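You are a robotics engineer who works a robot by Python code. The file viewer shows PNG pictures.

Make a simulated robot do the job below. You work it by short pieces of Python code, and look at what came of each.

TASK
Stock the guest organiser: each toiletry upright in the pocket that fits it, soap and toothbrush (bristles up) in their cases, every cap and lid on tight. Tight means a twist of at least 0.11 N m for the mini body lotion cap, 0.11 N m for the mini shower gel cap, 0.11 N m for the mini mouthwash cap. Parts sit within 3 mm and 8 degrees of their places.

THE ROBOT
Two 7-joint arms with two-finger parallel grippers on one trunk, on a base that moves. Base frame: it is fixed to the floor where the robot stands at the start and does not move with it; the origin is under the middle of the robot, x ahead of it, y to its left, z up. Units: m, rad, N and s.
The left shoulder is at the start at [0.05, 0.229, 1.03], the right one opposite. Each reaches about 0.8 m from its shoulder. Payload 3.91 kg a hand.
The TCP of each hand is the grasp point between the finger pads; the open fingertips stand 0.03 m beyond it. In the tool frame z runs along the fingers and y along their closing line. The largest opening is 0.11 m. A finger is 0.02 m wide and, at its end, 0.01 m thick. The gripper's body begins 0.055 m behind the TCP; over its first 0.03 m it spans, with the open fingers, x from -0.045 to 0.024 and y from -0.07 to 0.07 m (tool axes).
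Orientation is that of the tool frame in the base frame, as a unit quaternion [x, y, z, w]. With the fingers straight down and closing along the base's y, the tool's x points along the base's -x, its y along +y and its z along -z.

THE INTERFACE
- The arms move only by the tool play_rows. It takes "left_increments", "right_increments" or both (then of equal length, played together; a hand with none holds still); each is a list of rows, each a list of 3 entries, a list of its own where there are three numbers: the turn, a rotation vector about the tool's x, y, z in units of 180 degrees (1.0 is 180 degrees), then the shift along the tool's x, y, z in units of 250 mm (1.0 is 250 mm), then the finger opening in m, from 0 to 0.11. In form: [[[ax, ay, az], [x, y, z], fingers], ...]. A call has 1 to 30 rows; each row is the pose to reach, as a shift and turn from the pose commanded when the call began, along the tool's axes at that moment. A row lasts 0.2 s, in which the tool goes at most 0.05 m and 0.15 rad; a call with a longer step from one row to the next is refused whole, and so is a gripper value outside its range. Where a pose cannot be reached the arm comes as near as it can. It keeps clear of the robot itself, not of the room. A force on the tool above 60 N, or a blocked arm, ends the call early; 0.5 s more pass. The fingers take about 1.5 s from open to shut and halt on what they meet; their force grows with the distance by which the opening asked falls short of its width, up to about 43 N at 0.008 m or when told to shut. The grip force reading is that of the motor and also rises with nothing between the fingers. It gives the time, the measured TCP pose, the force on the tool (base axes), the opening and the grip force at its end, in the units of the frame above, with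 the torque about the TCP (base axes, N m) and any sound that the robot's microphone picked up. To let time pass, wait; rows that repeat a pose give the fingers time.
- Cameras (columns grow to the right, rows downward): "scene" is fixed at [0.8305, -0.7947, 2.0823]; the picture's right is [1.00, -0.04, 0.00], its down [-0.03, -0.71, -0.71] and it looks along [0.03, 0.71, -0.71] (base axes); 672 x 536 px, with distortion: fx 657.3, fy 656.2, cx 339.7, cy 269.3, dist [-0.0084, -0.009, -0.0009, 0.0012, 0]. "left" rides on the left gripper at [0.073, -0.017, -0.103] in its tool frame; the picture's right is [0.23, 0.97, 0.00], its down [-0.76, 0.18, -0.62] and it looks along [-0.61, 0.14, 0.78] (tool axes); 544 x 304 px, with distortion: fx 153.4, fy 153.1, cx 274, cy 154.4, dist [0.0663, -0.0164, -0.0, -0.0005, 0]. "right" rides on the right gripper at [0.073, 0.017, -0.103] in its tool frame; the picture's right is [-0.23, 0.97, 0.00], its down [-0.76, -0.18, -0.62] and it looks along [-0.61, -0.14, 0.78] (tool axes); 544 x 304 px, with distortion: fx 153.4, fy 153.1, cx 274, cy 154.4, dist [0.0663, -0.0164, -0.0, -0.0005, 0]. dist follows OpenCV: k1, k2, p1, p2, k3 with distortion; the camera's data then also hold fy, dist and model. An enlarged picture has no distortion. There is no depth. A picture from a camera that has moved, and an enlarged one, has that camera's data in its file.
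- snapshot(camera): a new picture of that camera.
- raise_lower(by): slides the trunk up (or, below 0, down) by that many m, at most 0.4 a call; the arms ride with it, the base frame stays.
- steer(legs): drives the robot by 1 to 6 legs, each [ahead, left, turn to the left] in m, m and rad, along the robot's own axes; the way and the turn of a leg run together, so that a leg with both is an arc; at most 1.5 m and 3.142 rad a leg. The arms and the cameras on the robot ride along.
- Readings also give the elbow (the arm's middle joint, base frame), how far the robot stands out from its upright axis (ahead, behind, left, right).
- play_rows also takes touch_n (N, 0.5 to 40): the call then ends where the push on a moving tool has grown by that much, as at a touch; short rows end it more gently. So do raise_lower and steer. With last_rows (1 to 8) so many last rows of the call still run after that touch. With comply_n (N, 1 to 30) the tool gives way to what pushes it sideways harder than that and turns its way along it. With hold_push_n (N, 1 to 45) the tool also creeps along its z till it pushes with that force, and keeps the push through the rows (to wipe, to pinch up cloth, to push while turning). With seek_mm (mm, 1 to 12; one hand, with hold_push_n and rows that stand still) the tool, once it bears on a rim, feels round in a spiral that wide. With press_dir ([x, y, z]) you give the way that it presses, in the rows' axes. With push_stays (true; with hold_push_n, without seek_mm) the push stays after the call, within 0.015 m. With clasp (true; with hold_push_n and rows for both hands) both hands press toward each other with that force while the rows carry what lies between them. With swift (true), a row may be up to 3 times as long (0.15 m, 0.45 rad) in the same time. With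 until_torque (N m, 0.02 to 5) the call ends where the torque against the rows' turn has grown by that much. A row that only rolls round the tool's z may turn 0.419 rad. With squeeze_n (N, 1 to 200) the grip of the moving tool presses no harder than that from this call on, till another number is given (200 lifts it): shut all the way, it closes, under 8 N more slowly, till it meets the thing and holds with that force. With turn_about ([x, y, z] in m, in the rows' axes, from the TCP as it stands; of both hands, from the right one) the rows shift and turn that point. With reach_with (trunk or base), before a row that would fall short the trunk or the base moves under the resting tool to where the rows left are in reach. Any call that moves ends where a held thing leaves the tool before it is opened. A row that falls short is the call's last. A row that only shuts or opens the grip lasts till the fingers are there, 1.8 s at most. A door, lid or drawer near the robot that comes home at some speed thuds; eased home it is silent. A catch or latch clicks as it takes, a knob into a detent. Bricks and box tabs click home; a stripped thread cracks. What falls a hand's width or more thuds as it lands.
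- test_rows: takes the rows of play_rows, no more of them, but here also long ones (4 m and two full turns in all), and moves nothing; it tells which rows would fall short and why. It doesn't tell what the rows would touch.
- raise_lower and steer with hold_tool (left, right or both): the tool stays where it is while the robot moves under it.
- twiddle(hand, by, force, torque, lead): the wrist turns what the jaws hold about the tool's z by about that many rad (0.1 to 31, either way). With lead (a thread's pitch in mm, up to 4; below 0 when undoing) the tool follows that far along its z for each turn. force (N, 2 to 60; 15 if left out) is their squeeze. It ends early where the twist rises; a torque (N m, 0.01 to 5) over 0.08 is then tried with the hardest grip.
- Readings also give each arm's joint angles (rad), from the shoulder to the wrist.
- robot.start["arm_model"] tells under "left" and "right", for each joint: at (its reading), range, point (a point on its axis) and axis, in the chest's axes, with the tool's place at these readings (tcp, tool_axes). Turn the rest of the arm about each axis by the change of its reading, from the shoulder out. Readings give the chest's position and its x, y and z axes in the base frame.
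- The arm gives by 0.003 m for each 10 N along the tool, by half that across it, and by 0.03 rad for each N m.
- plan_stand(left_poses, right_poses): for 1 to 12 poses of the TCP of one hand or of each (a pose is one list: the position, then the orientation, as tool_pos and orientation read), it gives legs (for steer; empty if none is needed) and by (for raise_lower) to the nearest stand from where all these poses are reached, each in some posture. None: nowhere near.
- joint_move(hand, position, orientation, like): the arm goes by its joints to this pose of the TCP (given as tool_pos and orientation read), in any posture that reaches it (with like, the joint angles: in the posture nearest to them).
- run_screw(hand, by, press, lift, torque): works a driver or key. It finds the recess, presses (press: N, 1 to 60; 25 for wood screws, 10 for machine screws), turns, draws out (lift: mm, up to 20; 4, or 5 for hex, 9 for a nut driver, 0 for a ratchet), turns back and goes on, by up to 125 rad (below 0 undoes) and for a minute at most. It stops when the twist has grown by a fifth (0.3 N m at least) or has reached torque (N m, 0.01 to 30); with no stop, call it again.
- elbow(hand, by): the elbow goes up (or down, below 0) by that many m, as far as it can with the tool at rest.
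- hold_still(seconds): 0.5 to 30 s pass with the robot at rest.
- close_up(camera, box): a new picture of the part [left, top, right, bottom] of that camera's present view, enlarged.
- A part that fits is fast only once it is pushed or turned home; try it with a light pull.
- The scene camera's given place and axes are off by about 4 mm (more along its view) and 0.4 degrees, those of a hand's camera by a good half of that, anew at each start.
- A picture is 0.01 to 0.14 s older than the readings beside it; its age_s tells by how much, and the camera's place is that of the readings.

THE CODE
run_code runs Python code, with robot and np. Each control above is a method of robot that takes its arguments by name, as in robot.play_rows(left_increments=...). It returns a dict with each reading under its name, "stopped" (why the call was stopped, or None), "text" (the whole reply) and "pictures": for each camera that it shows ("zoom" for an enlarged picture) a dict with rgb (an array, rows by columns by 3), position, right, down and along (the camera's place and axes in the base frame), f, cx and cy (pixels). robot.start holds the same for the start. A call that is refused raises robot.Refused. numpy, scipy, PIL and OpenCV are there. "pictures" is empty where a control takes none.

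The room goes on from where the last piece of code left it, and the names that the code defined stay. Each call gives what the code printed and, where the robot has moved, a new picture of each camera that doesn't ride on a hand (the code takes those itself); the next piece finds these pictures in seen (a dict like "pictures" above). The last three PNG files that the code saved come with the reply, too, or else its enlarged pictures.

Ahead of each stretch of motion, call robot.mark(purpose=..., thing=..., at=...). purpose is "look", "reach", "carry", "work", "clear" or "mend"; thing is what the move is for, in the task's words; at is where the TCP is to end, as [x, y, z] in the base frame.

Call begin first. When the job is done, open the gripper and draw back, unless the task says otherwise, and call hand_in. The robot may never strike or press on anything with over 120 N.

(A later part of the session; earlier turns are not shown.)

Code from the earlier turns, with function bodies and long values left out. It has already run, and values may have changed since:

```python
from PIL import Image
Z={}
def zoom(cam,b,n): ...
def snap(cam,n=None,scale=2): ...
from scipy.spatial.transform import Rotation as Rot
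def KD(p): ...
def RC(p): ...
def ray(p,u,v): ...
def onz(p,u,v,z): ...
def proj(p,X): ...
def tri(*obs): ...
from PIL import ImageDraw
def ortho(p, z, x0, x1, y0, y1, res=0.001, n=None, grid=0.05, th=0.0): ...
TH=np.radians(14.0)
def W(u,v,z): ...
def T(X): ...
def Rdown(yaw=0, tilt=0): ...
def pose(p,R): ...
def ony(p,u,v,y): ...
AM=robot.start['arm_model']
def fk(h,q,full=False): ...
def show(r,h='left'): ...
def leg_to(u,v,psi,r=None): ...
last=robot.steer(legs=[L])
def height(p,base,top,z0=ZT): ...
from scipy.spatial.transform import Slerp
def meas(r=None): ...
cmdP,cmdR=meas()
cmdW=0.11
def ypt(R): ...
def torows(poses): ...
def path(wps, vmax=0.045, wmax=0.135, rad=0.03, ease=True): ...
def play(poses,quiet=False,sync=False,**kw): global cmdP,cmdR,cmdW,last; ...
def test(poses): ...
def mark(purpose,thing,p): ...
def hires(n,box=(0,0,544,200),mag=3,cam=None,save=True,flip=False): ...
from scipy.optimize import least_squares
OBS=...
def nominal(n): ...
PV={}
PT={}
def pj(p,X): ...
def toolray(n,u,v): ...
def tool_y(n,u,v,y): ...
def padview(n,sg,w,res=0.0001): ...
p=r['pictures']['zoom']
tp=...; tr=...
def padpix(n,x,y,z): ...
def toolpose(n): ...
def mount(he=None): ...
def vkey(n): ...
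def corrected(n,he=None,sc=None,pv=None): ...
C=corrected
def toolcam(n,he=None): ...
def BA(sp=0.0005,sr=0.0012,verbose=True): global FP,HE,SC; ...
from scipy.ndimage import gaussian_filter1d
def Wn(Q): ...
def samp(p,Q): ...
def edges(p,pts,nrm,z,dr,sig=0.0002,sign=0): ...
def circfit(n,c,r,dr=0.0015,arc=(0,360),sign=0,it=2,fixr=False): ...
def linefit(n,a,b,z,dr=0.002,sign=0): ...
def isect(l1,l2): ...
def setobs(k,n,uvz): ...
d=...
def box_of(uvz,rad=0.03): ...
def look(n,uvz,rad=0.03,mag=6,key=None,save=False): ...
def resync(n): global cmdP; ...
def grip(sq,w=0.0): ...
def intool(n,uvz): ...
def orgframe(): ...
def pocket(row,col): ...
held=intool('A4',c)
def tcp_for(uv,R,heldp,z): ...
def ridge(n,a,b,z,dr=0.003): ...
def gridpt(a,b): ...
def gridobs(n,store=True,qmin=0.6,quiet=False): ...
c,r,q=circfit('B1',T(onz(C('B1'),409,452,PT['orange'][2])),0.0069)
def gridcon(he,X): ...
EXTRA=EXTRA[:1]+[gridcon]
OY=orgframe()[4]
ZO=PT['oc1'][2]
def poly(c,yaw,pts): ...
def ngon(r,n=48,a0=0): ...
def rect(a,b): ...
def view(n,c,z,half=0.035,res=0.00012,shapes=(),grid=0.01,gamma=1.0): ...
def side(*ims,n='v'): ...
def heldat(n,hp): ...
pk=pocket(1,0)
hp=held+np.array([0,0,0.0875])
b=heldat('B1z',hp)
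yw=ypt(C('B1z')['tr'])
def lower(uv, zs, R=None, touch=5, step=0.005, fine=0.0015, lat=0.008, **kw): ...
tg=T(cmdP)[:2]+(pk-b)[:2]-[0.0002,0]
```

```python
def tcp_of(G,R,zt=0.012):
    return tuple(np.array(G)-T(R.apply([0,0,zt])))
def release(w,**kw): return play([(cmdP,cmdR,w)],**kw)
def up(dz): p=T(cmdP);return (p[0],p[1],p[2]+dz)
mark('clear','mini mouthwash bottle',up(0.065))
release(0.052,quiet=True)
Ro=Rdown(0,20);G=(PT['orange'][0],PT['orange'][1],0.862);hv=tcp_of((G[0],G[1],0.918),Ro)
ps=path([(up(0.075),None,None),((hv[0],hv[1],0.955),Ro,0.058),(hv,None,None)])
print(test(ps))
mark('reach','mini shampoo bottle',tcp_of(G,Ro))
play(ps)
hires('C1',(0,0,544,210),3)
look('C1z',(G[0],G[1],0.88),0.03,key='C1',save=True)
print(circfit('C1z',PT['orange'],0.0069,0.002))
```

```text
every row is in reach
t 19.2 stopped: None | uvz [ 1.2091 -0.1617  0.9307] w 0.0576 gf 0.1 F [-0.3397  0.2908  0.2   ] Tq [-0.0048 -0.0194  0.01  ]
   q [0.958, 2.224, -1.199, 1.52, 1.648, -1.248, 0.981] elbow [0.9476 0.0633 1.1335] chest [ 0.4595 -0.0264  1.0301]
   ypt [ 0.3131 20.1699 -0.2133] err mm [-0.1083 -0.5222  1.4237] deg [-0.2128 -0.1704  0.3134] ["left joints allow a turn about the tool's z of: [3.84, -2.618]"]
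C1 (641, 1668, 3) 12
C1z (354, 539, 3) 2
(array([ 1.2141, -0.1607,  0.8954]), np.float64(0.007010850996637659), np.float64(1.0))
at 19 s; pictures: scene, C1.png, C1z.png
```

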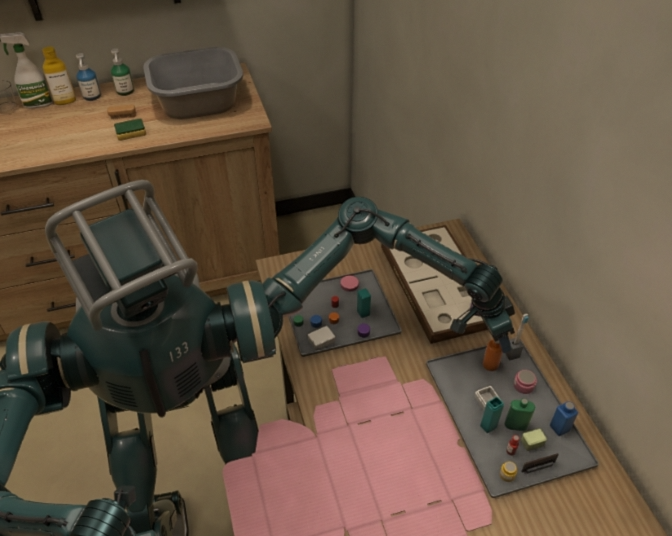

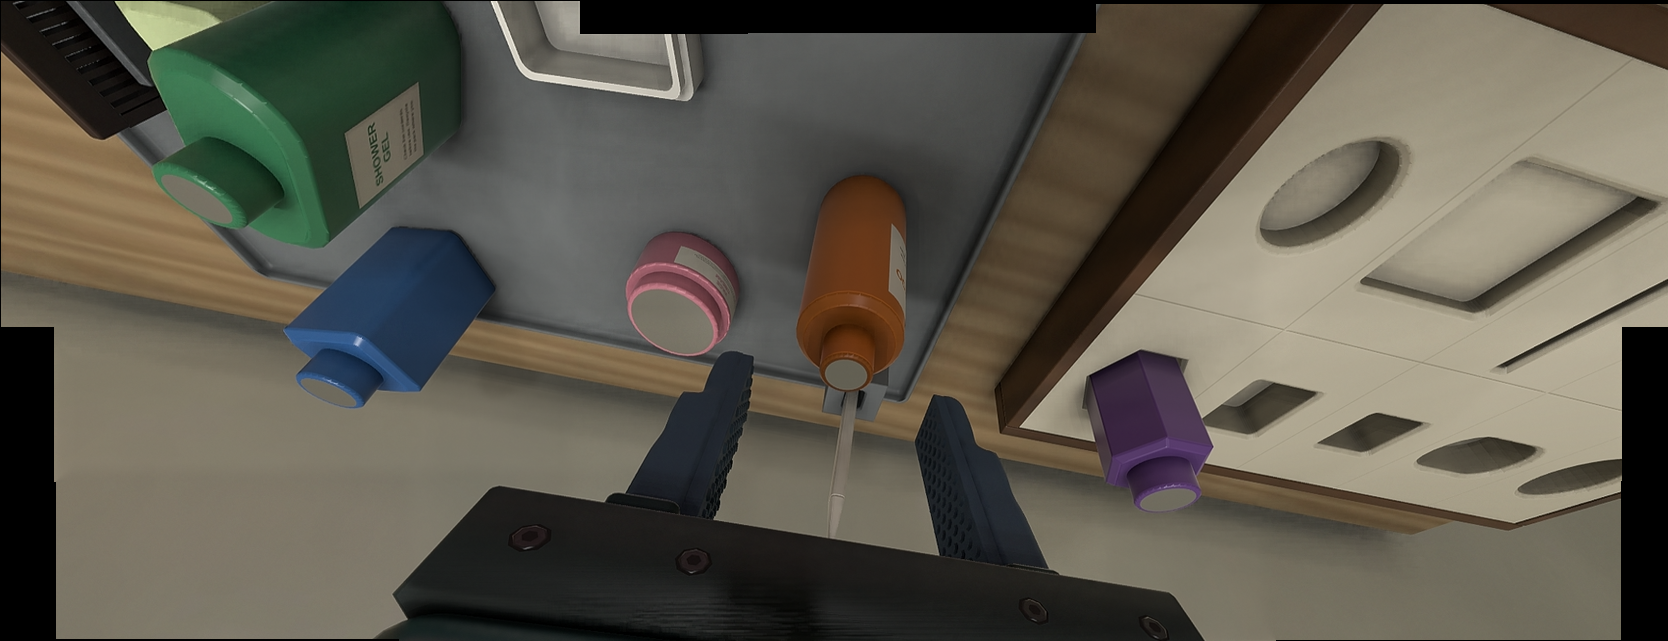

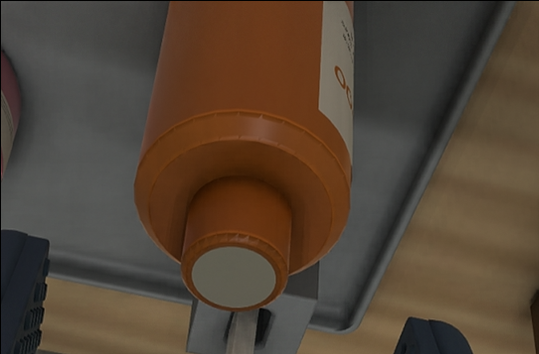

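```python
def addcirc(k,n,r,px=None,z=None,dr=0.0015,qmin=0.7):
    z=PT[k][2] if z is None else z
    c0=T(onz(C(n),*px,z)) if px else np.array([*PT[k][:2],z])
    c,r_,q=circfit(n,c0,r,dr);print(k,n,c,round(r_*1000,2),round(q,2))
    if q>=qmin: setobs(k,n,c)
    return c
addcirc('orange','C1z',0.0069);addcirc('green','C1',0.0058,(196,199));addcirc('blue','C1',0.0085,(329,391))
addcirc('pink','C1',0.0185,(673,319),0.838,0.003);addcirc('pink','t2',0.0185,(351,68),0.838,0.003)
gridobs('C1');
for k in [k for k in OBS if len(OBS[k])<2]: OBS.pop(k)
BA(verbose=False)
for k in('orange','green','blue','pink','red','yellow','oc1'):print(k,PT[k],[np.round(pj(C(n),W(*PT[k]))[0]-[u,v],1).tolist() for n,u,v in OBS[k]])
print(PV['C1'])
p=zoom('scene',[435,265,547,355],'g1');p=C('g1');tp,tr=meas()
I=Image.fromarray(p['rgb']);d=ImageDraw.Draw(I)
for X in [(0.073,-0.017,-0.103),(0,0,0),(0.024,-0.07,-0.055),(-0.045,-0.07,-0.055),(0,-0.029,0.03)]:
    u,v=pj(p,tp+tr.apply(X))[0];d.ellipse([u-3,v-3,u+3,v+3],outline='red')
I.save('g1.png');print(p['f']/np.linalg.norm(tp-p['position'])/100,'px per cm')
```

```text
orange C1z [ 1.2141 -0.1607  0.8954] 7.01 1.0
green C1 [ 1.1996 -0.3292  0.8984] 5.82 0.99
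blue C1 [ 1.2887 -0.3602  0.8933] 8.44 0.81
pink C1 [ 1.263  -0.2361  0.838 ] 20.42 0.78
pink t2 [ 1.2636 -0.236   0.838 ] 19.07 0.64
C1 {(1, 0): [0.4, 0.4], (0, 1): [0.6, 0.1], (1, 1): [0.4, 0.2], (1, 2): [0.4, 0.2], (2, 2): [0.7, 0.4], (1, 3): [0.3, 0.3], (2, 3): [0.6, 0.3]}
HE [ 1.523   1.0733 -2.3366] [-0.1101 -0.1591  0.161 ] sd [0.5073 0.223  0.897 ] [0.0593 0.0972 0.0777]
SC [ 1.1164 -2.9222 -1.1832] [-0.2541  0.0687  0.584 ] FP [ 9.668   1.0569 30.1799] [[0.6, -1.0], [0.4, -0.1], [-0.7, 1.0], [-0.1, 0.2], [0.4, -0.0], [0.7, 0.2], [-1.5, -0.1]]
orange [ 1.213  -0.161   0.8961] [[0.4, -0.0], [0.2, -0.1], [-0.0, -0.4], [-0.2, 0.1]]
green [ 1.1977 -0.3277  0.8996] [[-0.8, 2.3], [-0.3, -1.5], [-0.9, 0.6], [-0.6, 0.4], [0.6, -0.6]]
blue [ 1.2875 -0.3603  0.8938] [[1.0, -1.1], [0.7, -0.3], [0.3, 0.8], [-0.7, 0.1]]
Traceback (most recent call last):
  File "code26", line 13, in <module>
    for k in('orange','green','blue','pink','red','yellow','oc1'):print(k,PT[k],[np.round(pj(C(n),W(*PT[k]))[0]-[u,v],1).tolist() for n,u,v in OBS[k]])
                                                                          ~~^^^
KeyError: 'pink'
at 19 s; pictures: none, as the robot has not moved
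```

```python
X,e=tri((C('C1'),673,319),(C('t2'),351,68));print(T(X),e)
addcirc('pink','C1',0.0195,(673,319),T(X)[2],0.0012,0.6);addcirc('pink','t2',0.0195,(351,68),T(X)[2],0.0012,0.6)
X,e=tri(*[(C(n),u,v) for n,u,v in OBS['pink']]);PT['pink']=T(X);print(PT['pink'],e)
p=zoom('scene',[435,265,547,355],'g1');p=C('g1');tp,tr=meas()
I=Image.fromarray(p['rgb']);d=ImageDraw.Draw(I)
for X in [(0.073,-0.017,-0.103),(0,0,0),(0.024,-0.07,-0.055),(-0.045,-0.07,-0.055),(0,-0.029,0.03)]:
    u,v=pj(p,tp+tr.apply(X))[0];d.ellipse([u-3,v-3,u+3,v+3],outline='red')
I.save('g1.png');print(p['f']/np.linalg.norm(tp-p['position'])/100,'px per cm')
```

```text
[ 1.2618 -0.2359  0.8385] [0.0012 0.0012]
pink C1 [ 1.2613 -0.2359  0.8385] 19.83 0.89
pink t2 [ 1.2634 -0.2355  0.8385] 19.01 0.75
[ 1.2627 -0.2359  0.8382] [0.0009 0.0009]
g1 {'f': 3912.7, 'cx': -564.9, 'cy': 25.7} (538, 672, 3)
25.58204204335138 px per cm
at 19 s; pictures: g1.png
```

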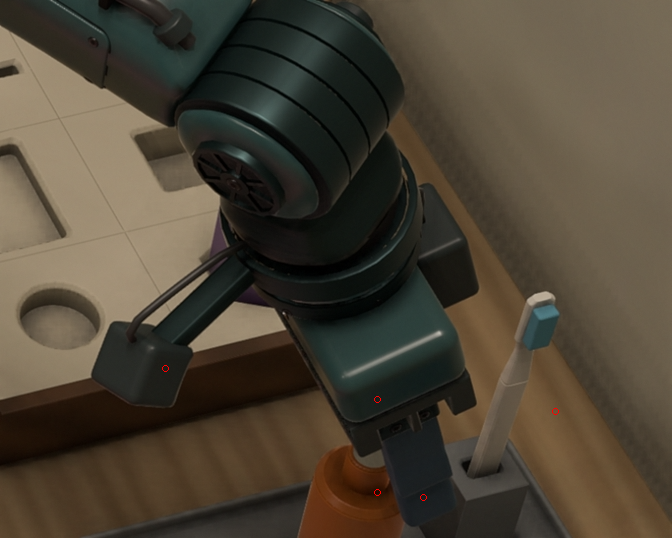

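```python
ZF=0.8025  # tray floor
def descend_grip(n,G,R,sq=25,zt=0.012,vmax=0.028):
    print('resync',resync(n))
    play(path([(tcp_of(G,R,zt),R,None)],vmax=vmax),quiet=True)
    grip(sq)
c,r,q=circfit('C1z',PT['orange'],0.0069,0.002)
descend_grip('C1z',(c[0],c[1],0.862),Ro)
look('C2',(c[0],c[1],0.88),0.03,save=True)
c2,r2,q2=circfit('C2',c,0.0069,0.002);print(c,c2,r2,q2)
held=intool('C2',(c2[0],c2[1],ZF));print('bottom in hand',held*1000)
def tcp_to(X,R,hp): return tuple(np.array(X)-T(R.apply(hp)))
pk=pocket(1,4);Rp=Rdown(32,20);tg=tcp_to(pk+[0,0,0.014],Rp,held);print(tg)
p0=T(cmdP)
# round the mouthwash on its near side
ps=path([((p0[0]-0.01,p0[1]+0.005,0.935),None,None),((1.15,-0.02,0.945),Rdown(12,20),None),((1.16,0.10,0.945),Rdown(22,20),None),((tg[0],tg[1],tg[2]+0.018),Rp,None),(tg,None,None)],rad=0.05)
print(len(ps),test(ps))
```

```text
resync [-0.535 -0.022  1.503]
t 21.7 stopped: None | uvz [ 1.2081 -0.1608  0.8715] w 0.0373 gf 25.0 F [ 0.218  0.461 -0.6  ] Tq [ 0.0073 -0.0121 -0.01  ]
   q [0.986, 2.185, -1.365, 1.557, 1.602, -1.101, 1.035] elbow [0.9521 0.0593 1.1237] chest [ 0.4595 -0.0264  1.0301]
   ypt [-0.1853 20.0217 -0.3415] err mm [-0.8203  0.0956 -1.7763] deg [-0.3416 -0.0208 -0.1853] ["left joints allow a turn about the tool's z of: [4.014, -1.92]"]
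C2 (303, 539, 3) 2
[ 1.213  -0.1609  0.8961] [ 1.212  -0.1615  0.8961] 0.005688156396077143 0.5555555555555556
bottom in hand [20.1526  0.1738 66.4311]
(np.float64(1.2293141936665801), np.float64(0.26250109335017974), np.float64(0.9189087892582005))
13 every row is in reach
at 22 s; pictures: scene, C2.png
```

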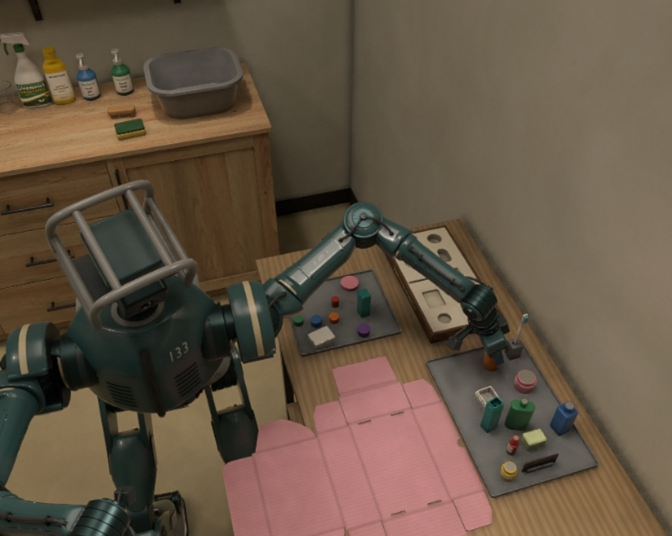

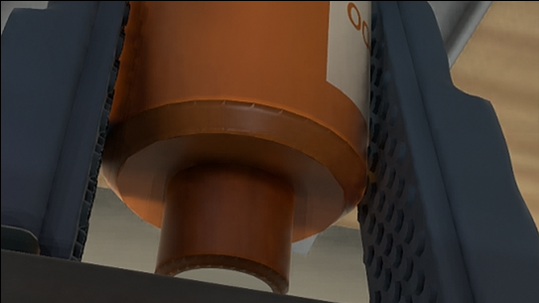

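```python
held=intool('C2',(c[0],c[1],ZF));held[1]=0;print(held*1000)
tg=tcp_to(pk+[0,0,0.012],Rp,held)
ps=path([((p0[0]-0.01,p0[1]+0.005,0.935),None,None),((1.16,-0.02,0.945),Rdown(12,20),None),((1.17,0.10,0.945),Rdown(22,20),None),((tg[0],tg[1],tg[2]+0.02),Rp,None),(tg,None,None)],rad=0.05)
mark('carry','mini shampoo bottle',(tg[0],tg[1],tg[2]-0.036))
play(ps)
hires('D1',(0,0,544,210),3)
look('D1z',pk,0.035,key='D1')
gridobs('D1',store=False)
b=heldat('D1z',held);print(pk,b)
side(view('D1z',pk,ZO,shapes=[poly(pk,OY,ngon(0.019)),poly(pk,OY,ngon(0.0215))]),view('D1z',b,b[2],shapes=[poly(b,0,ngon(0.0187))]))
```

```text
[19.2036  0.     66.7761]
t 25.0 stopped: None | uvz [1.2267 0.2618 0.914 ] w 0.0369 gf 24.4 F [-0.6064  0.0481 -1.    ] Tq [ 0.0049 -0.0218  0.    ]
   q [1.758, 2.456, -1.03, 0.834, 0.874, -1.604, 0.33] elbow [0.8961 0.1537 0.9984] chest [ 0.4595 -0.0264  1.0303]
   ypt [31.8613 19.9324 -0.1808] err mm [-1.689  -0.2963 -2.9084] deg [-0.1893 -0.0381 -0.1388] ["left joints allow a turn about the tool's z of: [3.316, -2.967]"]
D1 (641, 1668, 3) 12
D1z (482, 538, 3) 2
D1 {(2, 3): [-1.2, 0.8], (1, 4): [-1.0, 0.8], (2, 4): [-1.0, 0.6], (1, 5): [-0.9, 0.7]}
[1.2324 0.2647 0.8356] [1.2308 0.2642 0.8452]
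at 25 s; pictures: scene, D1.png, v.png
```

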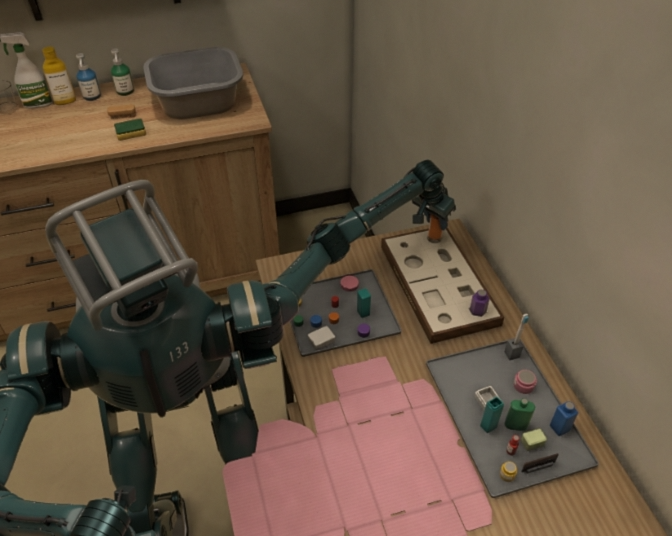

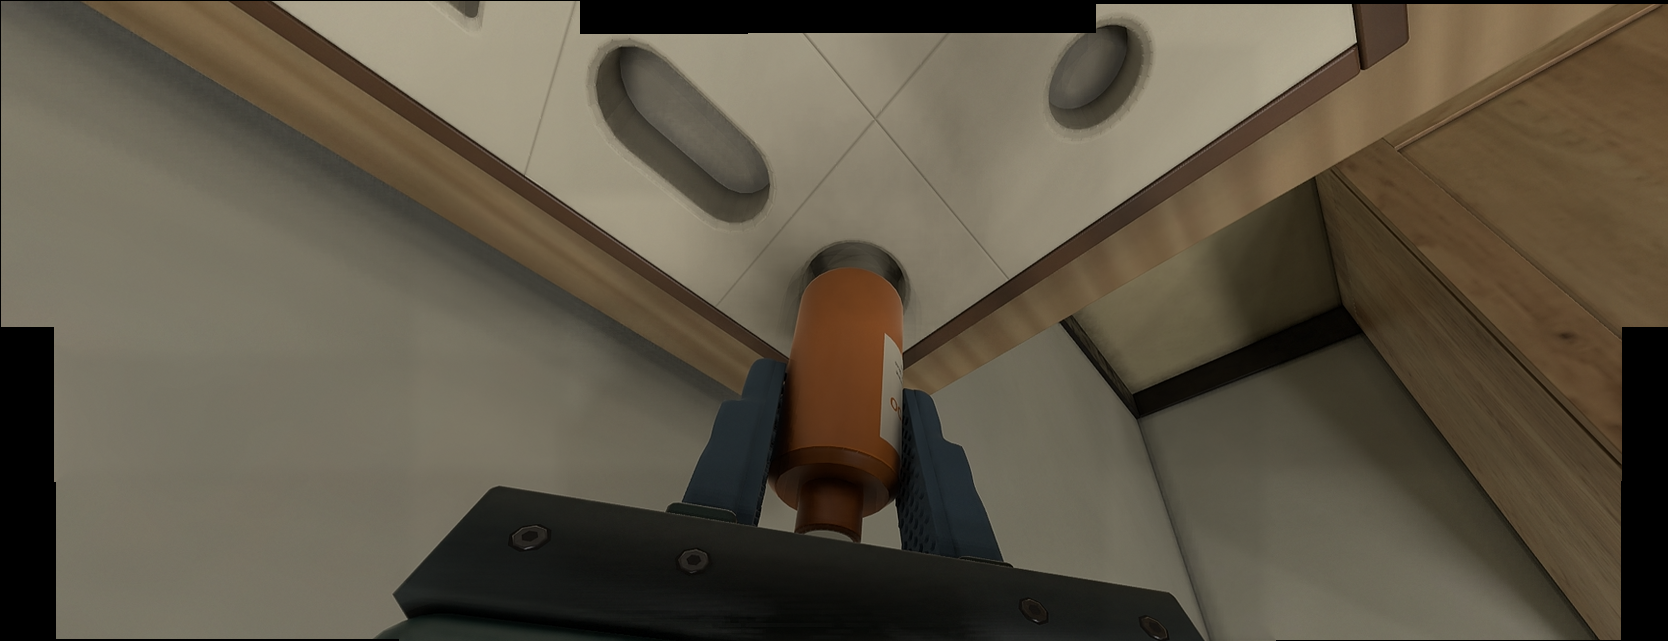

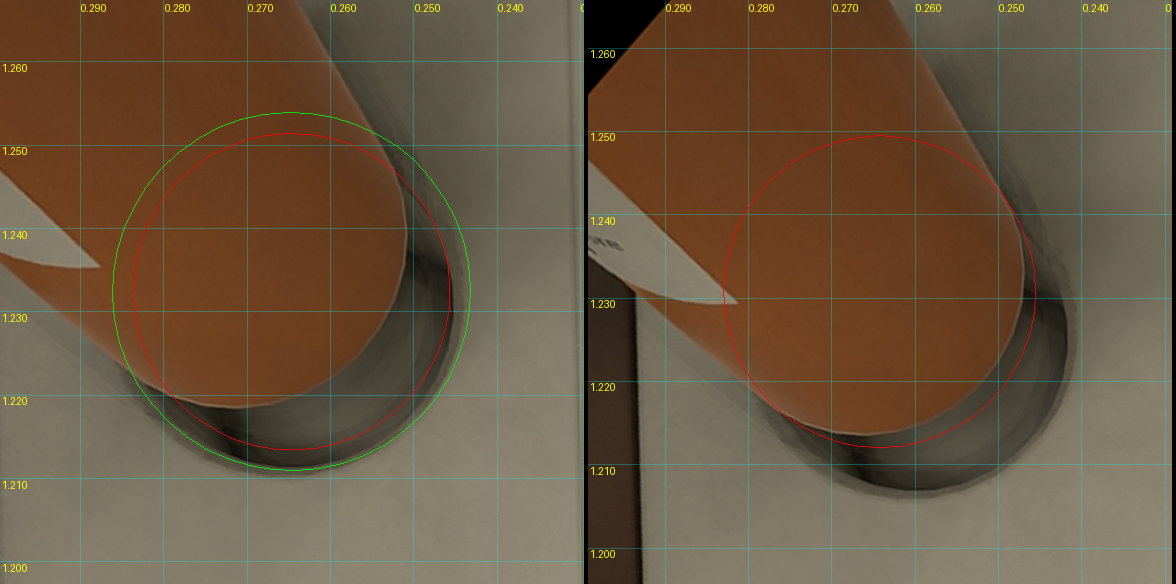

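```python
def localoff(n,pk):
    o=gridobs(n,store=False,quiet=True)
    if not o: print('no grid');return np.zeros(2)
    w=np.array([1/(np.linalg.norm(gridpt(i/2,j/5)[:2]-pk[:2])**2+0.03**2)**2 for i,j in o]);return (np.array(list(o.values()))*w[:,None]).sum(0)/w.sum()
def seat(n,pk,hp,depth,extra=(0,0),R=None,touch=5,over=0.008,**kw):
    off=localoff(n,pk);rs=resync(n);b=heldat(n,hp)
    if R is not None:
        b=T(cmdP+(R*cmdR.inv()*C(n)['tr']).apply(hp))
    d=pk[:2]+off+np.array(extra)-b[:2];p0=T(cmdP);zf=p0[2]-(b[2]-(pk[2]-depth))
    print('off',off*1000,'corr',d*1000,'gap',(b[2]-pk[2])*1000,'expect z',zf)
    r=lower(p0[:2]+d,(zf+0.003,zf-over),R=R,touch=touch,lat=max(0.003,min(0.008,(b[2]-pk[2])*0.5)),quiet=True,**kw)
    P,Rm=meas();bb=T(P+Rm.apply(hp));print('stopped' if r['stopped'] else 'NO TOUCH','bottom at',bb,'depth %.1f'%((pk[2]-bb[2])*1000),'F',T(r['left_ft_force']),'w',r['left_width'],'elbow',T(r['left_elbow']),'q',r['left_joint angles'])
    return pk[2]-bb[2]
seat('D1',pk,held,0.025)
```

```text
off [-0.9617  0.6939] corr [0.6992 1.1013] gap 9.63301347688561 expect z 0.8799143042164069
stopped bottom at [1.2328 0.2656 0.8132] depth 22.4 F [ 0.2672 -0.5819  0.7   ] w 0.0371 elbow [0.8943 0.1553 0.9775] q [1.836, 2.47, -1.086, 0.846, 0.845, -1.555, 0.332]
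at 28 s; pictures: scene
```

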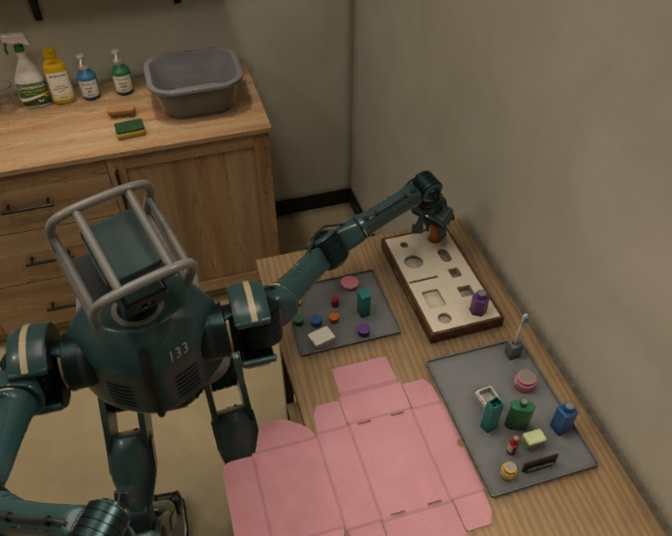

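```python
def trunk(by,**kw):
    global last,cmdP,cmdR
    last=robot.raise_lower(by=by,**kw);show(last);P,R=meas();cmdP=P
mark('clear','mini shampoo bottle',up(0.075))
release(0.052,quiet=True)
trunk(0.075)
hires('D2',(0,0,544,210),3)
# model of the arm's own elbow choice, to foresee the elbow's height
RG=np.array(AM['left']['range'])
def chest(r=None):
    r=r or last;return np.array(r['chest position']),np.array(r['chest axes']).T
def simik(q,poses,ch=None,k=0.0,sub=4):
    cp,cR=ch or chest();q=np.array(q,float);out=[]
    for P,R,w in poses:
        Pt=cR.T@(P-cp);Rt=cR.T@R.as_matrix()
        for it in range(sub):
            p,Rm,pts,ax=fk('left',q,True)
            J=np.vstack([np.cross(ax,p-pts).T,ax.T*0.3]);e=np.r_[Pt-p,0.3*Rot.from_matrix(Rt@Rm.T).as_rotvec()]
            Ji=J.T@np.linalg.inv(J@J.T+1e-5*np.eye(6));dq=Ji@e
            x=(q-RG.mean(1))/(RG[:,1]-RG[:,0])*2
            dq+=(np.eye(7)-Ji@J)@(-k*x**3)/sub
            q=np.clip(q+dq/max(1,np.abs(dq).max()/0.3),RG[:,0],RG[:,1])
        p,Rm,pts,ax=fk('left',q,True);out.append((q.copy(),T(cp+cR@pts[3]),np.linalg.norm(Pt-p)))
    return out
ch0=(np.array([0.4521,0.0855,1.0303]),chest()[1])
for k in(0,0.03,0.1,0.3):
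    o=simik([0.986,2.185,-1.365,1.557,1.602,-1.101,1.035],ps,ch0,k);print(k,o[-1])
```

```text
t 30.1 stopped: None | uvz [1.2288 0.2646 0.955 ] w 0.052 gf 0.0 F [ 0.4851 -0.121  -0.2   ] Tq [0.0315 0.0024 0.    ]
   q [1.841, 2.471, -1.084, 0.85, 0.84, -1.557, 0.33] elbow [0.8909 0.1535 1.0538] chest [ 0.4587 -0.0258  1.1055]
D2 (641, 1668, 3) 12
0 (array([ 1.3707,  2.5379, -1.5519,  0.8223,  1.6127, -1.2939,  0.4305]), array([0.8797, 0.1649, 1.0791]), np.float64(2.0952096190112125e-12))
0.03 (array([ 1.3837,  2.5376, -1.5342,  0.8223,  1.5876, -1.305 ,  0.4308]), array([0.8798, 0.1654, 1.0764]), np.float64(3.074205507852473e-07))
0.1 (array([ 1.4109,  2.5364, -1.4973,  0.8223,  1.5356, -1.3282,  0.4306]), array([0.8801, 0.1662, 1.0705]), np.float64(1.0556600444260396e-06))
0.3 (array([ 1.4697,  2.5309, -1.4172,  0.8222,  1.4236, -1.3781,  0.426 ]), array([0.8813, 0.1671, 1.0578]), np.float64(3.7701421753276433e-06))
at 30 s; pictures: scene, D2.png
```

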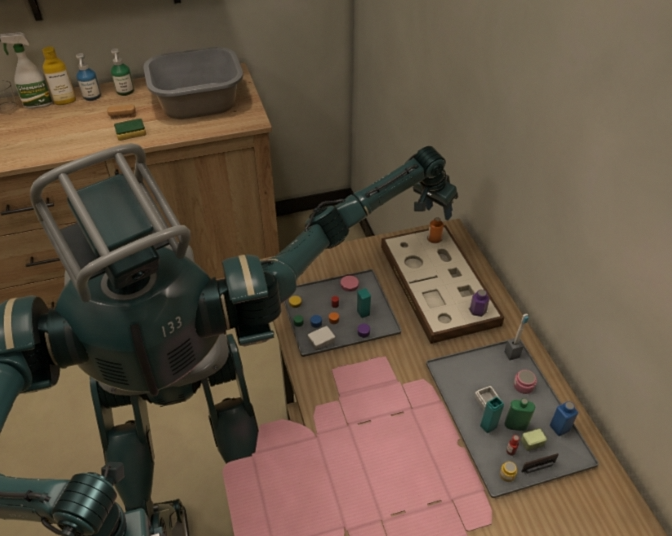

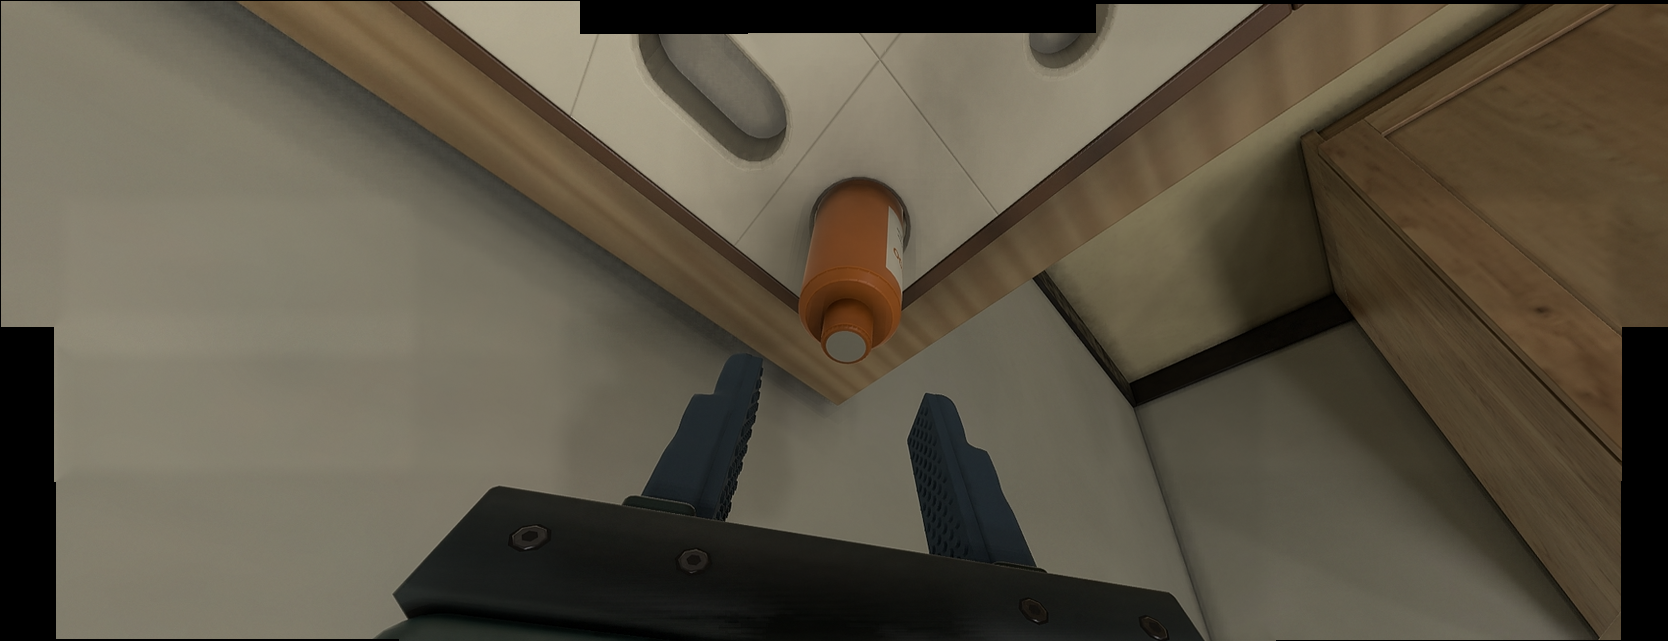

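```python
def stadium(L,Wd,n=16):
    r=Wd/2;a=np.linspace(-np.pi/2,np.pi/2,n);e=np.stack([L/2-r+r*np.cos(a),r*np.sin(a)],1);return np.vstack([e,-e])
g=PT['green'];bl=PT['blue']
side(view('A1',g,0.883,shapes=[poly(g,-22,stadium(.051,.027))],res=0.00016),view('C1',g,0.883,shapes=[poly(g,-22,stadium(.051,.027))],res=0.00016),view('t2',g,0.883,shapes=[poly(g,-22,stadium(.051,.027))],res=0.00016),n='v')
X,e=tri((C('A1'),408,294),(C('A2'),375,400),(C('A0'),1071,377),(C('t2'),168,224));print(T(X),e);tl=T(X)
side(*[view(n,tl,tl[2],res=0.00016,shapes=[poly(tl,15,rect(.026,.022))]) for n in('A1','A2','t2')],n='v2')
side(*[view(n,bl,0.8775,res=0.00016,shapes=[poly(bl,12,rect(.034,.034))]) for n in('A1','C1','t2')],n='v3')
```

```text
[ 1.1371 -0.315   0.8995] [0.0012 0.0008 0.0005 0.0006]
at 30 s; pictures: v.png, v2.png, v3.png
```

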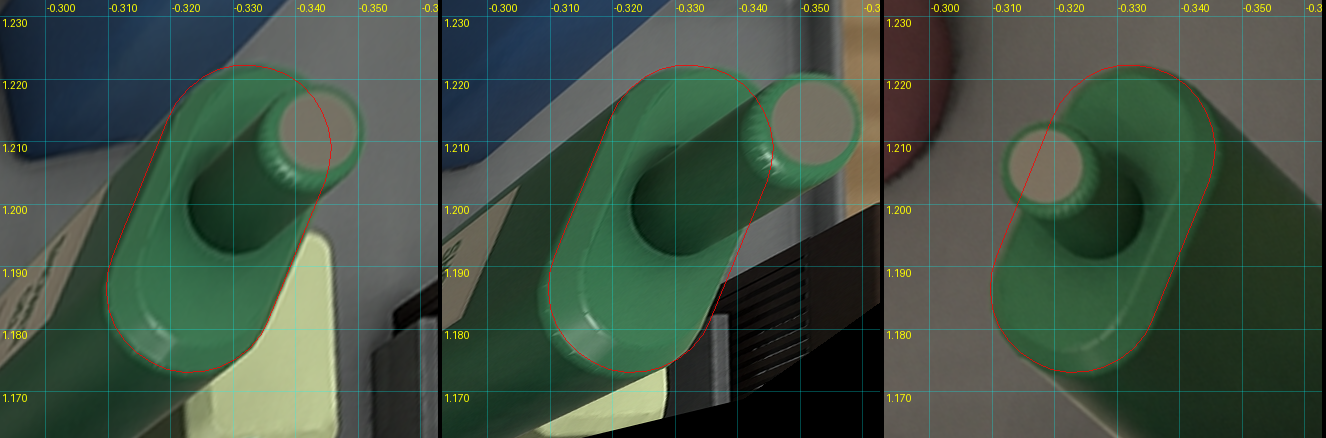

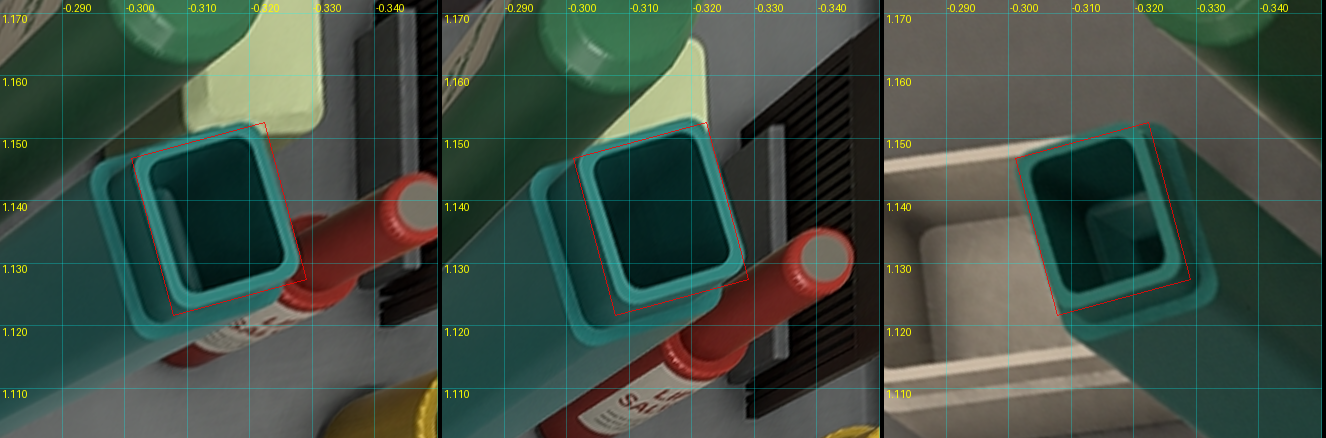

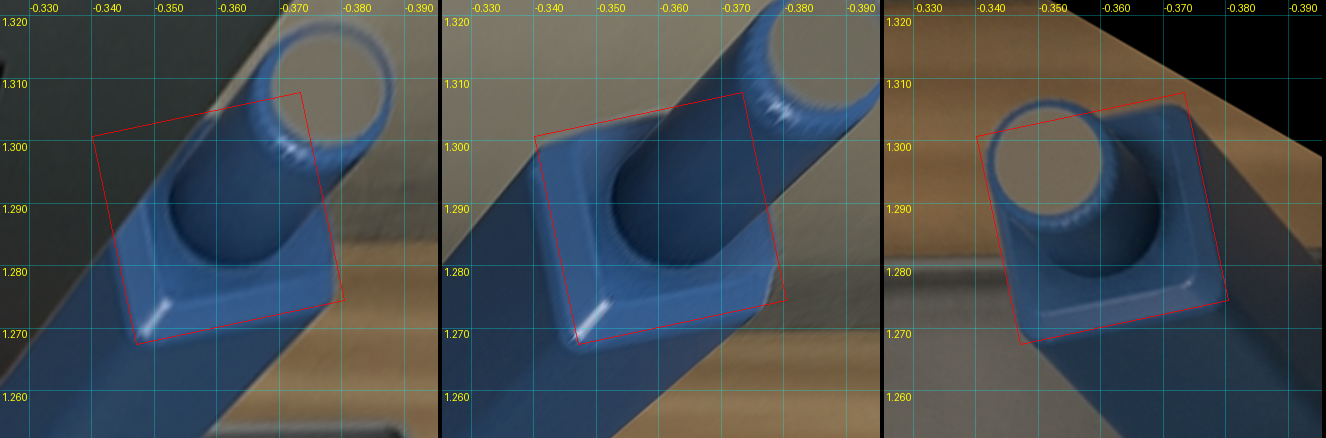

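```python
def foresee(ps,k=0.1):
    o=simik(last['left_joint angles'],ps,None,k);i=int(np.argmin([x[1][2] for x in o]))
    print('lowest elbow',o[i][1],'end q',o[-1][0],'end elbow',o[-1][1],'miss %.1f mm'%(1000*max(x[2] for x in o)),'|',len(ps),test(ps));return o[i][1][2]
Rg=Rdown(-22,22);G=(g[0],g[1],0.872);hv=tcp_of((G[0],G[1],0.924),Rg)
ps=path([((1.20,-0.20,0.965),Rdown(-12,22),0.046),((hv[0],hv[1],0.96),Rg,None),(hv,None,None)],rad=0.04)
z=foresee(ps);foresee(ps,0)
if z>0.98:
    mark('reach','mini shower gel bottle',tcp_of(G,Rg))
    play(ps)
    hires('E1',(0,0,544,210),3)
    look('E1z',(G[0],G[1],0.89),0.035,key='E1',save=True)
    c,r,q=circfit('E1z',PT['green'],0.0058,0.002);print(c,r,q)
    side(view('E1z',c,0.8855,shapes=[poly(c,-22,stadium(.051,.027))]))
```

```text
lowest elbow [0.8993 0.1306 1.0068] end q [ 1.8802  1.7812 -1.7766  1.3921  1.2148 -1.3863  0.8094] end elbow [ 0.995  -0.0306  1.0877] miss 0.0 mm | 16 every row is in reach
lowest elbow [0.9107 0.114  0.9989] end q [ 2.2253  1.8071 -2.0145  1.392   1.123  -1.4625  0.7767] end elbow [ 0.9934 -0.0344  1.0652] miss 0.0 mm | 16 every row is in reach
t 33.8 stopped: None | uvz [ 1.1922 -0.3273  0.9367] w 0.0473 gf 0.0 F [ 1.1885 -0.1933  0.4   ] Tq [-0.017   0.0145  0.    ]
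   q [2.14, 1.792, -1.948, 1.389, 1.154, -1.457, 0.789] elbow [ 0.9937 -0.0382  1.0693] chest [ 0.4589 -0.0256  1.1022]
   ypt [-21.6021  21.6107  -0.0671] err mm [-1.2714 -1.2385  1.5738] deg [0.0823 0.3864 0.3976] ["left joints allow a turn about the tool's z of: [3.84, -2.269]"]
E1 (641, 1668, 3) 12
E1z (353, 539, 3) 2
[ 1.1978 -0.3277  0.8996] 0.00578492491670732 1.0
at 34 s; pictures: scene, E1.png, E1z.png, v.png
```

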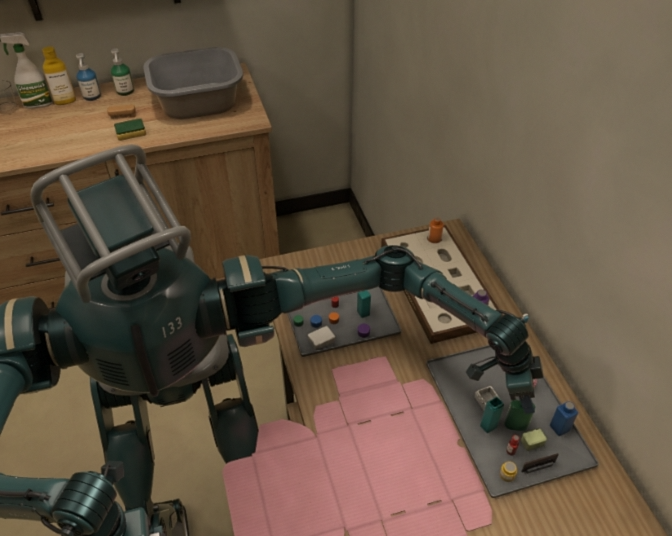

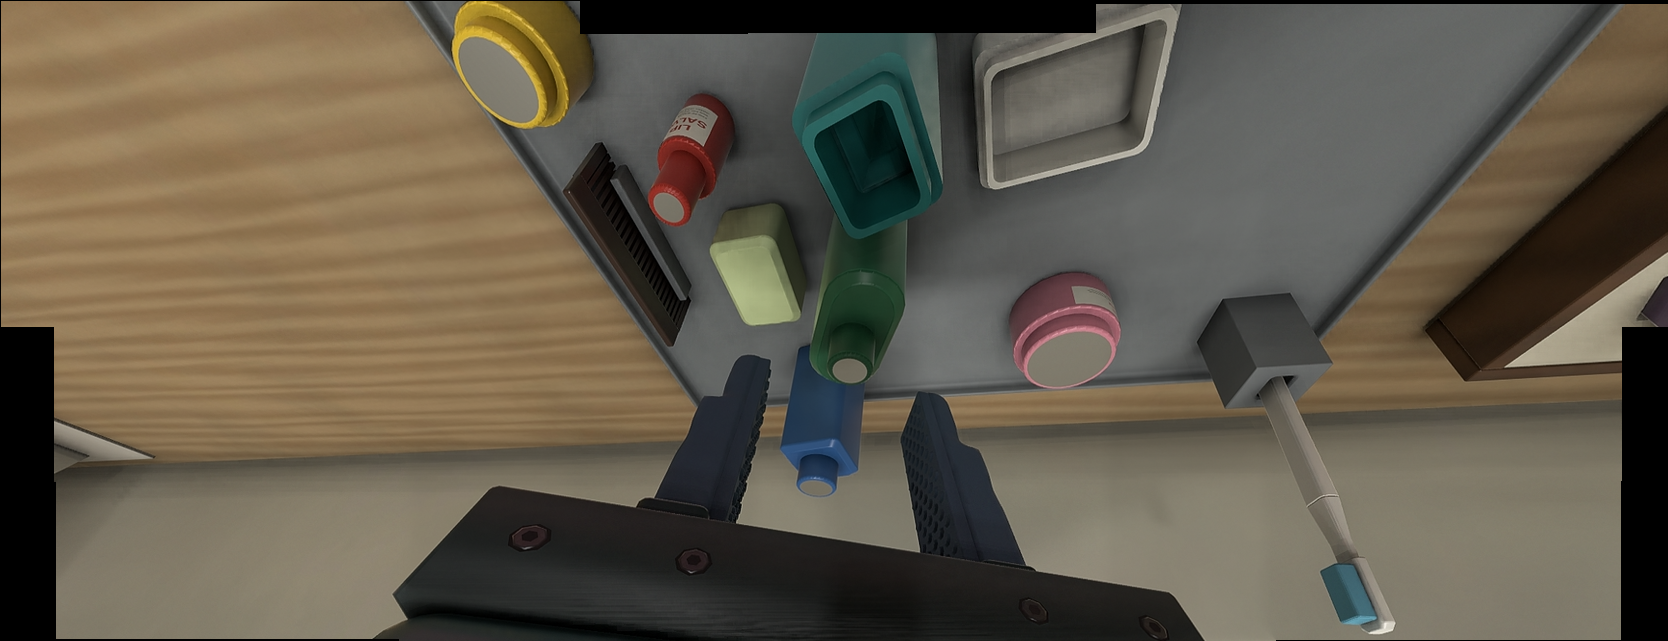

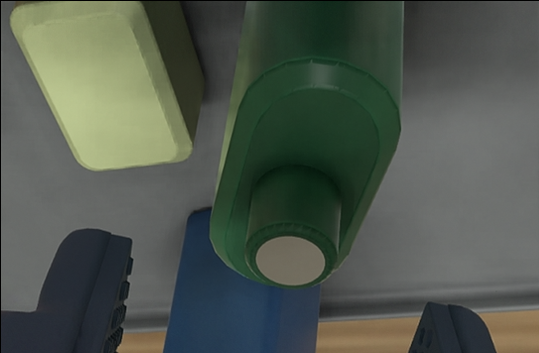

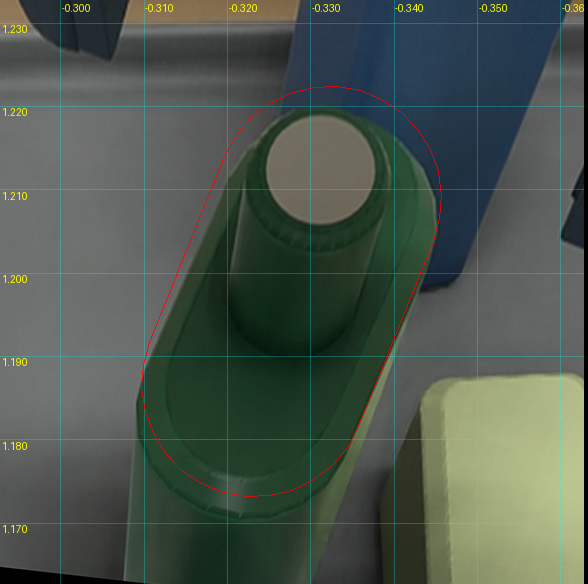

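```python
look('E1soap',(1.205,-0.39,0.82),0.03,key='E1');look('E1comb',(1.195,-0.445,0.82),0.045,key='E1');look('E1case',(1.16,-0.26,0.82),0.035,key='E1');look('E1teal',(1.137,-0.315,0.89),0.022,key='E1')
hires('E1brush',(380,85,480,215),6,save=False);Z['E1brush']['key']='E1'
RG[1,1]=2.47
descend_grip('E1z',(c[0],c[1],0.872),Rg)
look('E2',(c[0],c[1],0.86),0.035,save=True)
held=intool('E2',(c[0],c[1],ZF));print(held*1000);held[1]=0
pk=pocket(1,3);Rp=Rdown(OY+90,22);tg=tcp_to(pk+[0,0,0.014],Rp,held);print(tg)
p0=T(cmdP)
ps=path([((p0[0],p0[1]+0.004,0.945),None,None),((1.175,-0.19,0.955),Rdown(5,22),None),((1.16,-0.01,0.96),Rdown(40,22),None),((1.185,0.10,0.96),Rdown(66,22),None),((tg[0],tg[1],tg[2]+0.02),Rp,None),(tg,None,None)],rad=0.04)
foresee(ps,0.03)
```

```text
E1soap (298, 529, 3) 2
E1comb (428, 615, 3) 4
E1case (371, 612, 3) 4
E1teal (442, 531, 3) 2
E1brush (754, 576, 3) 6
resync [-1.2167 -0.9992  1.3549]
t 36.1 stopped: None | uvz [ 1.1943 -0.3266  0.8834] w 0.0266 gf 25.6 F [ 0.1459 -0.6548  0.8   ] Tq [ 0.0219 -0.0364  0.    ]
   q [2.145, 1.808, -2.119, 1.375, 1.169, -1.295, 0.829] elbow [ 0.9939 -0.0293  1.0653] chest [ 0.4595 -0.026   1.1041]
   ypt [-21.8469  21.7279  -0.1287] err mm [ 0.646  -0.6043  0.2738] deg [-0.0178  0.3006  0.1528] ["left joints allow a turn about the tool's z of: [3.84, -2.269]"]
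E2 (335, 549, 3) 4
[25.6861  0.1755 76.2041]
(np.float64(1.234390694596202), np.float64(0.19005531315302984), np.float64(0.9298647969909503))
lowest elbow [0.9048 0.128  1.0107] end q [ 1.8703  2.2534 -1.2953  0.7652  0.6728 -1.7648  1.5176] end elbow [0.9404 0.1009 1.0561] miss 0.0 mm | 18 every row is in reach
at 36 s; pictures: scene, E2.png
```

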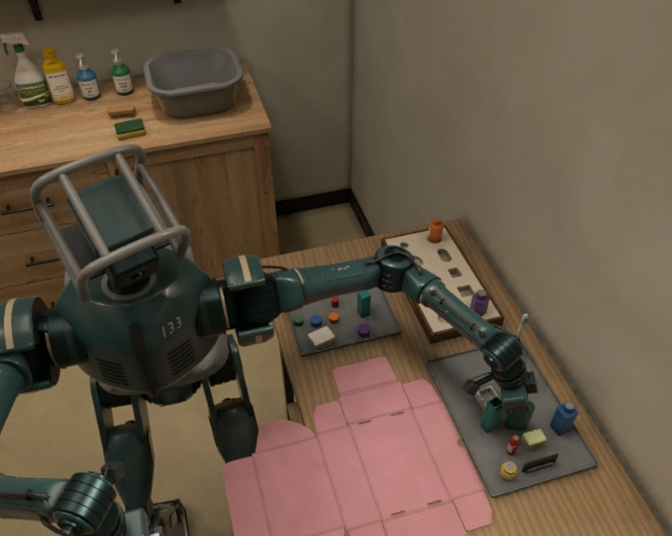

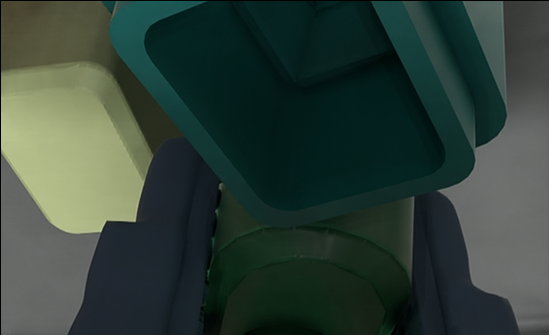

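```python
ps=path([((p0[0]+0.003,p0[1]+0.002,0.955),None,None),((1.19,-0.21,0.96),Rdown(2,22),None),((1.16,-0.01,0.96),Rdown(40,22),None),((1.185,0.10,0.96),Rdown(66,22),None),((tg[0],tg[1],tg[2]+0.02),Rp,None),(tg,None,None)],rad=0.035)
foresee(ps,0.03)
mark('carry','mini shower gel bottle',(tg[0],tg[1],tg[2]-0.038))
play(ps)
hires('F1',(0,0,544,210),3)
look('F1z',pk,0.04,key='F1')
gridobs('F1',store=False)
b=heldat('F1z',held);yw=ypt(C('F1z')['tr']);print(pk,b,yw)
side(view('F1z',pk,ZO,shapes=[poly(pk,OY+90,stadium(.052,.028)),poly(pk,OY+90,stadium(.056,.032))]),view('F1z',b,b[2]+0.002,shapes=[poly(b,yw[0],stadium(.051,.027))]))
```

```text
lowest elbow [0.9058 0.1256 1.0079] end q [ 1.8804  2.2516 -1.2864  0.7652  0.6551 -1.769   1.5122] end elbow [0.9407 0.1001 1.0546] miss 0.0 mm | 18 every row is in reach
t 40.2 stopped: None | uvz [1.2353 0.1902 0.9282] w 0.0265 gf 25.3 F [-0.0247  0.7276 -1.5   ] Tq [-0.0146  0.0242 -0.01  ]
   q [1.728, 2.264, -1.429, 0.747, 0.918, -1.691, 1.581] elbow [0.9403 0.1098 1.0808] chest [ 0.4595 -0.026   1.1045]
   ypt [91.6435 22.3577  0.3089] err mm [ 0.9172  0.1465 -1.6648] deg [0.3488 0.3185 0.1515] ["left joints allow a turn about the tool's z of: [4.538, -1.571]"]
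F1 (641, 1668, 3) 12
F1z (499, 537, 3) 2
F1 {(0, 3): [0.3, 0.9], (1, 3): [-0.2, 1.0], (2, 3): [-0.2, 1.1], (0, 4): [0.2, 0.7], (1, 4): [-0.2, 0.8], (2, 4): [-0.2, 0.9]}
[1.2343 0.1948 0.8356] [1.2351 0.1956 0.8479] [91.6971 22.2889  0.2598]
at 40 s; pictures: scene, F1.png, v.png
```

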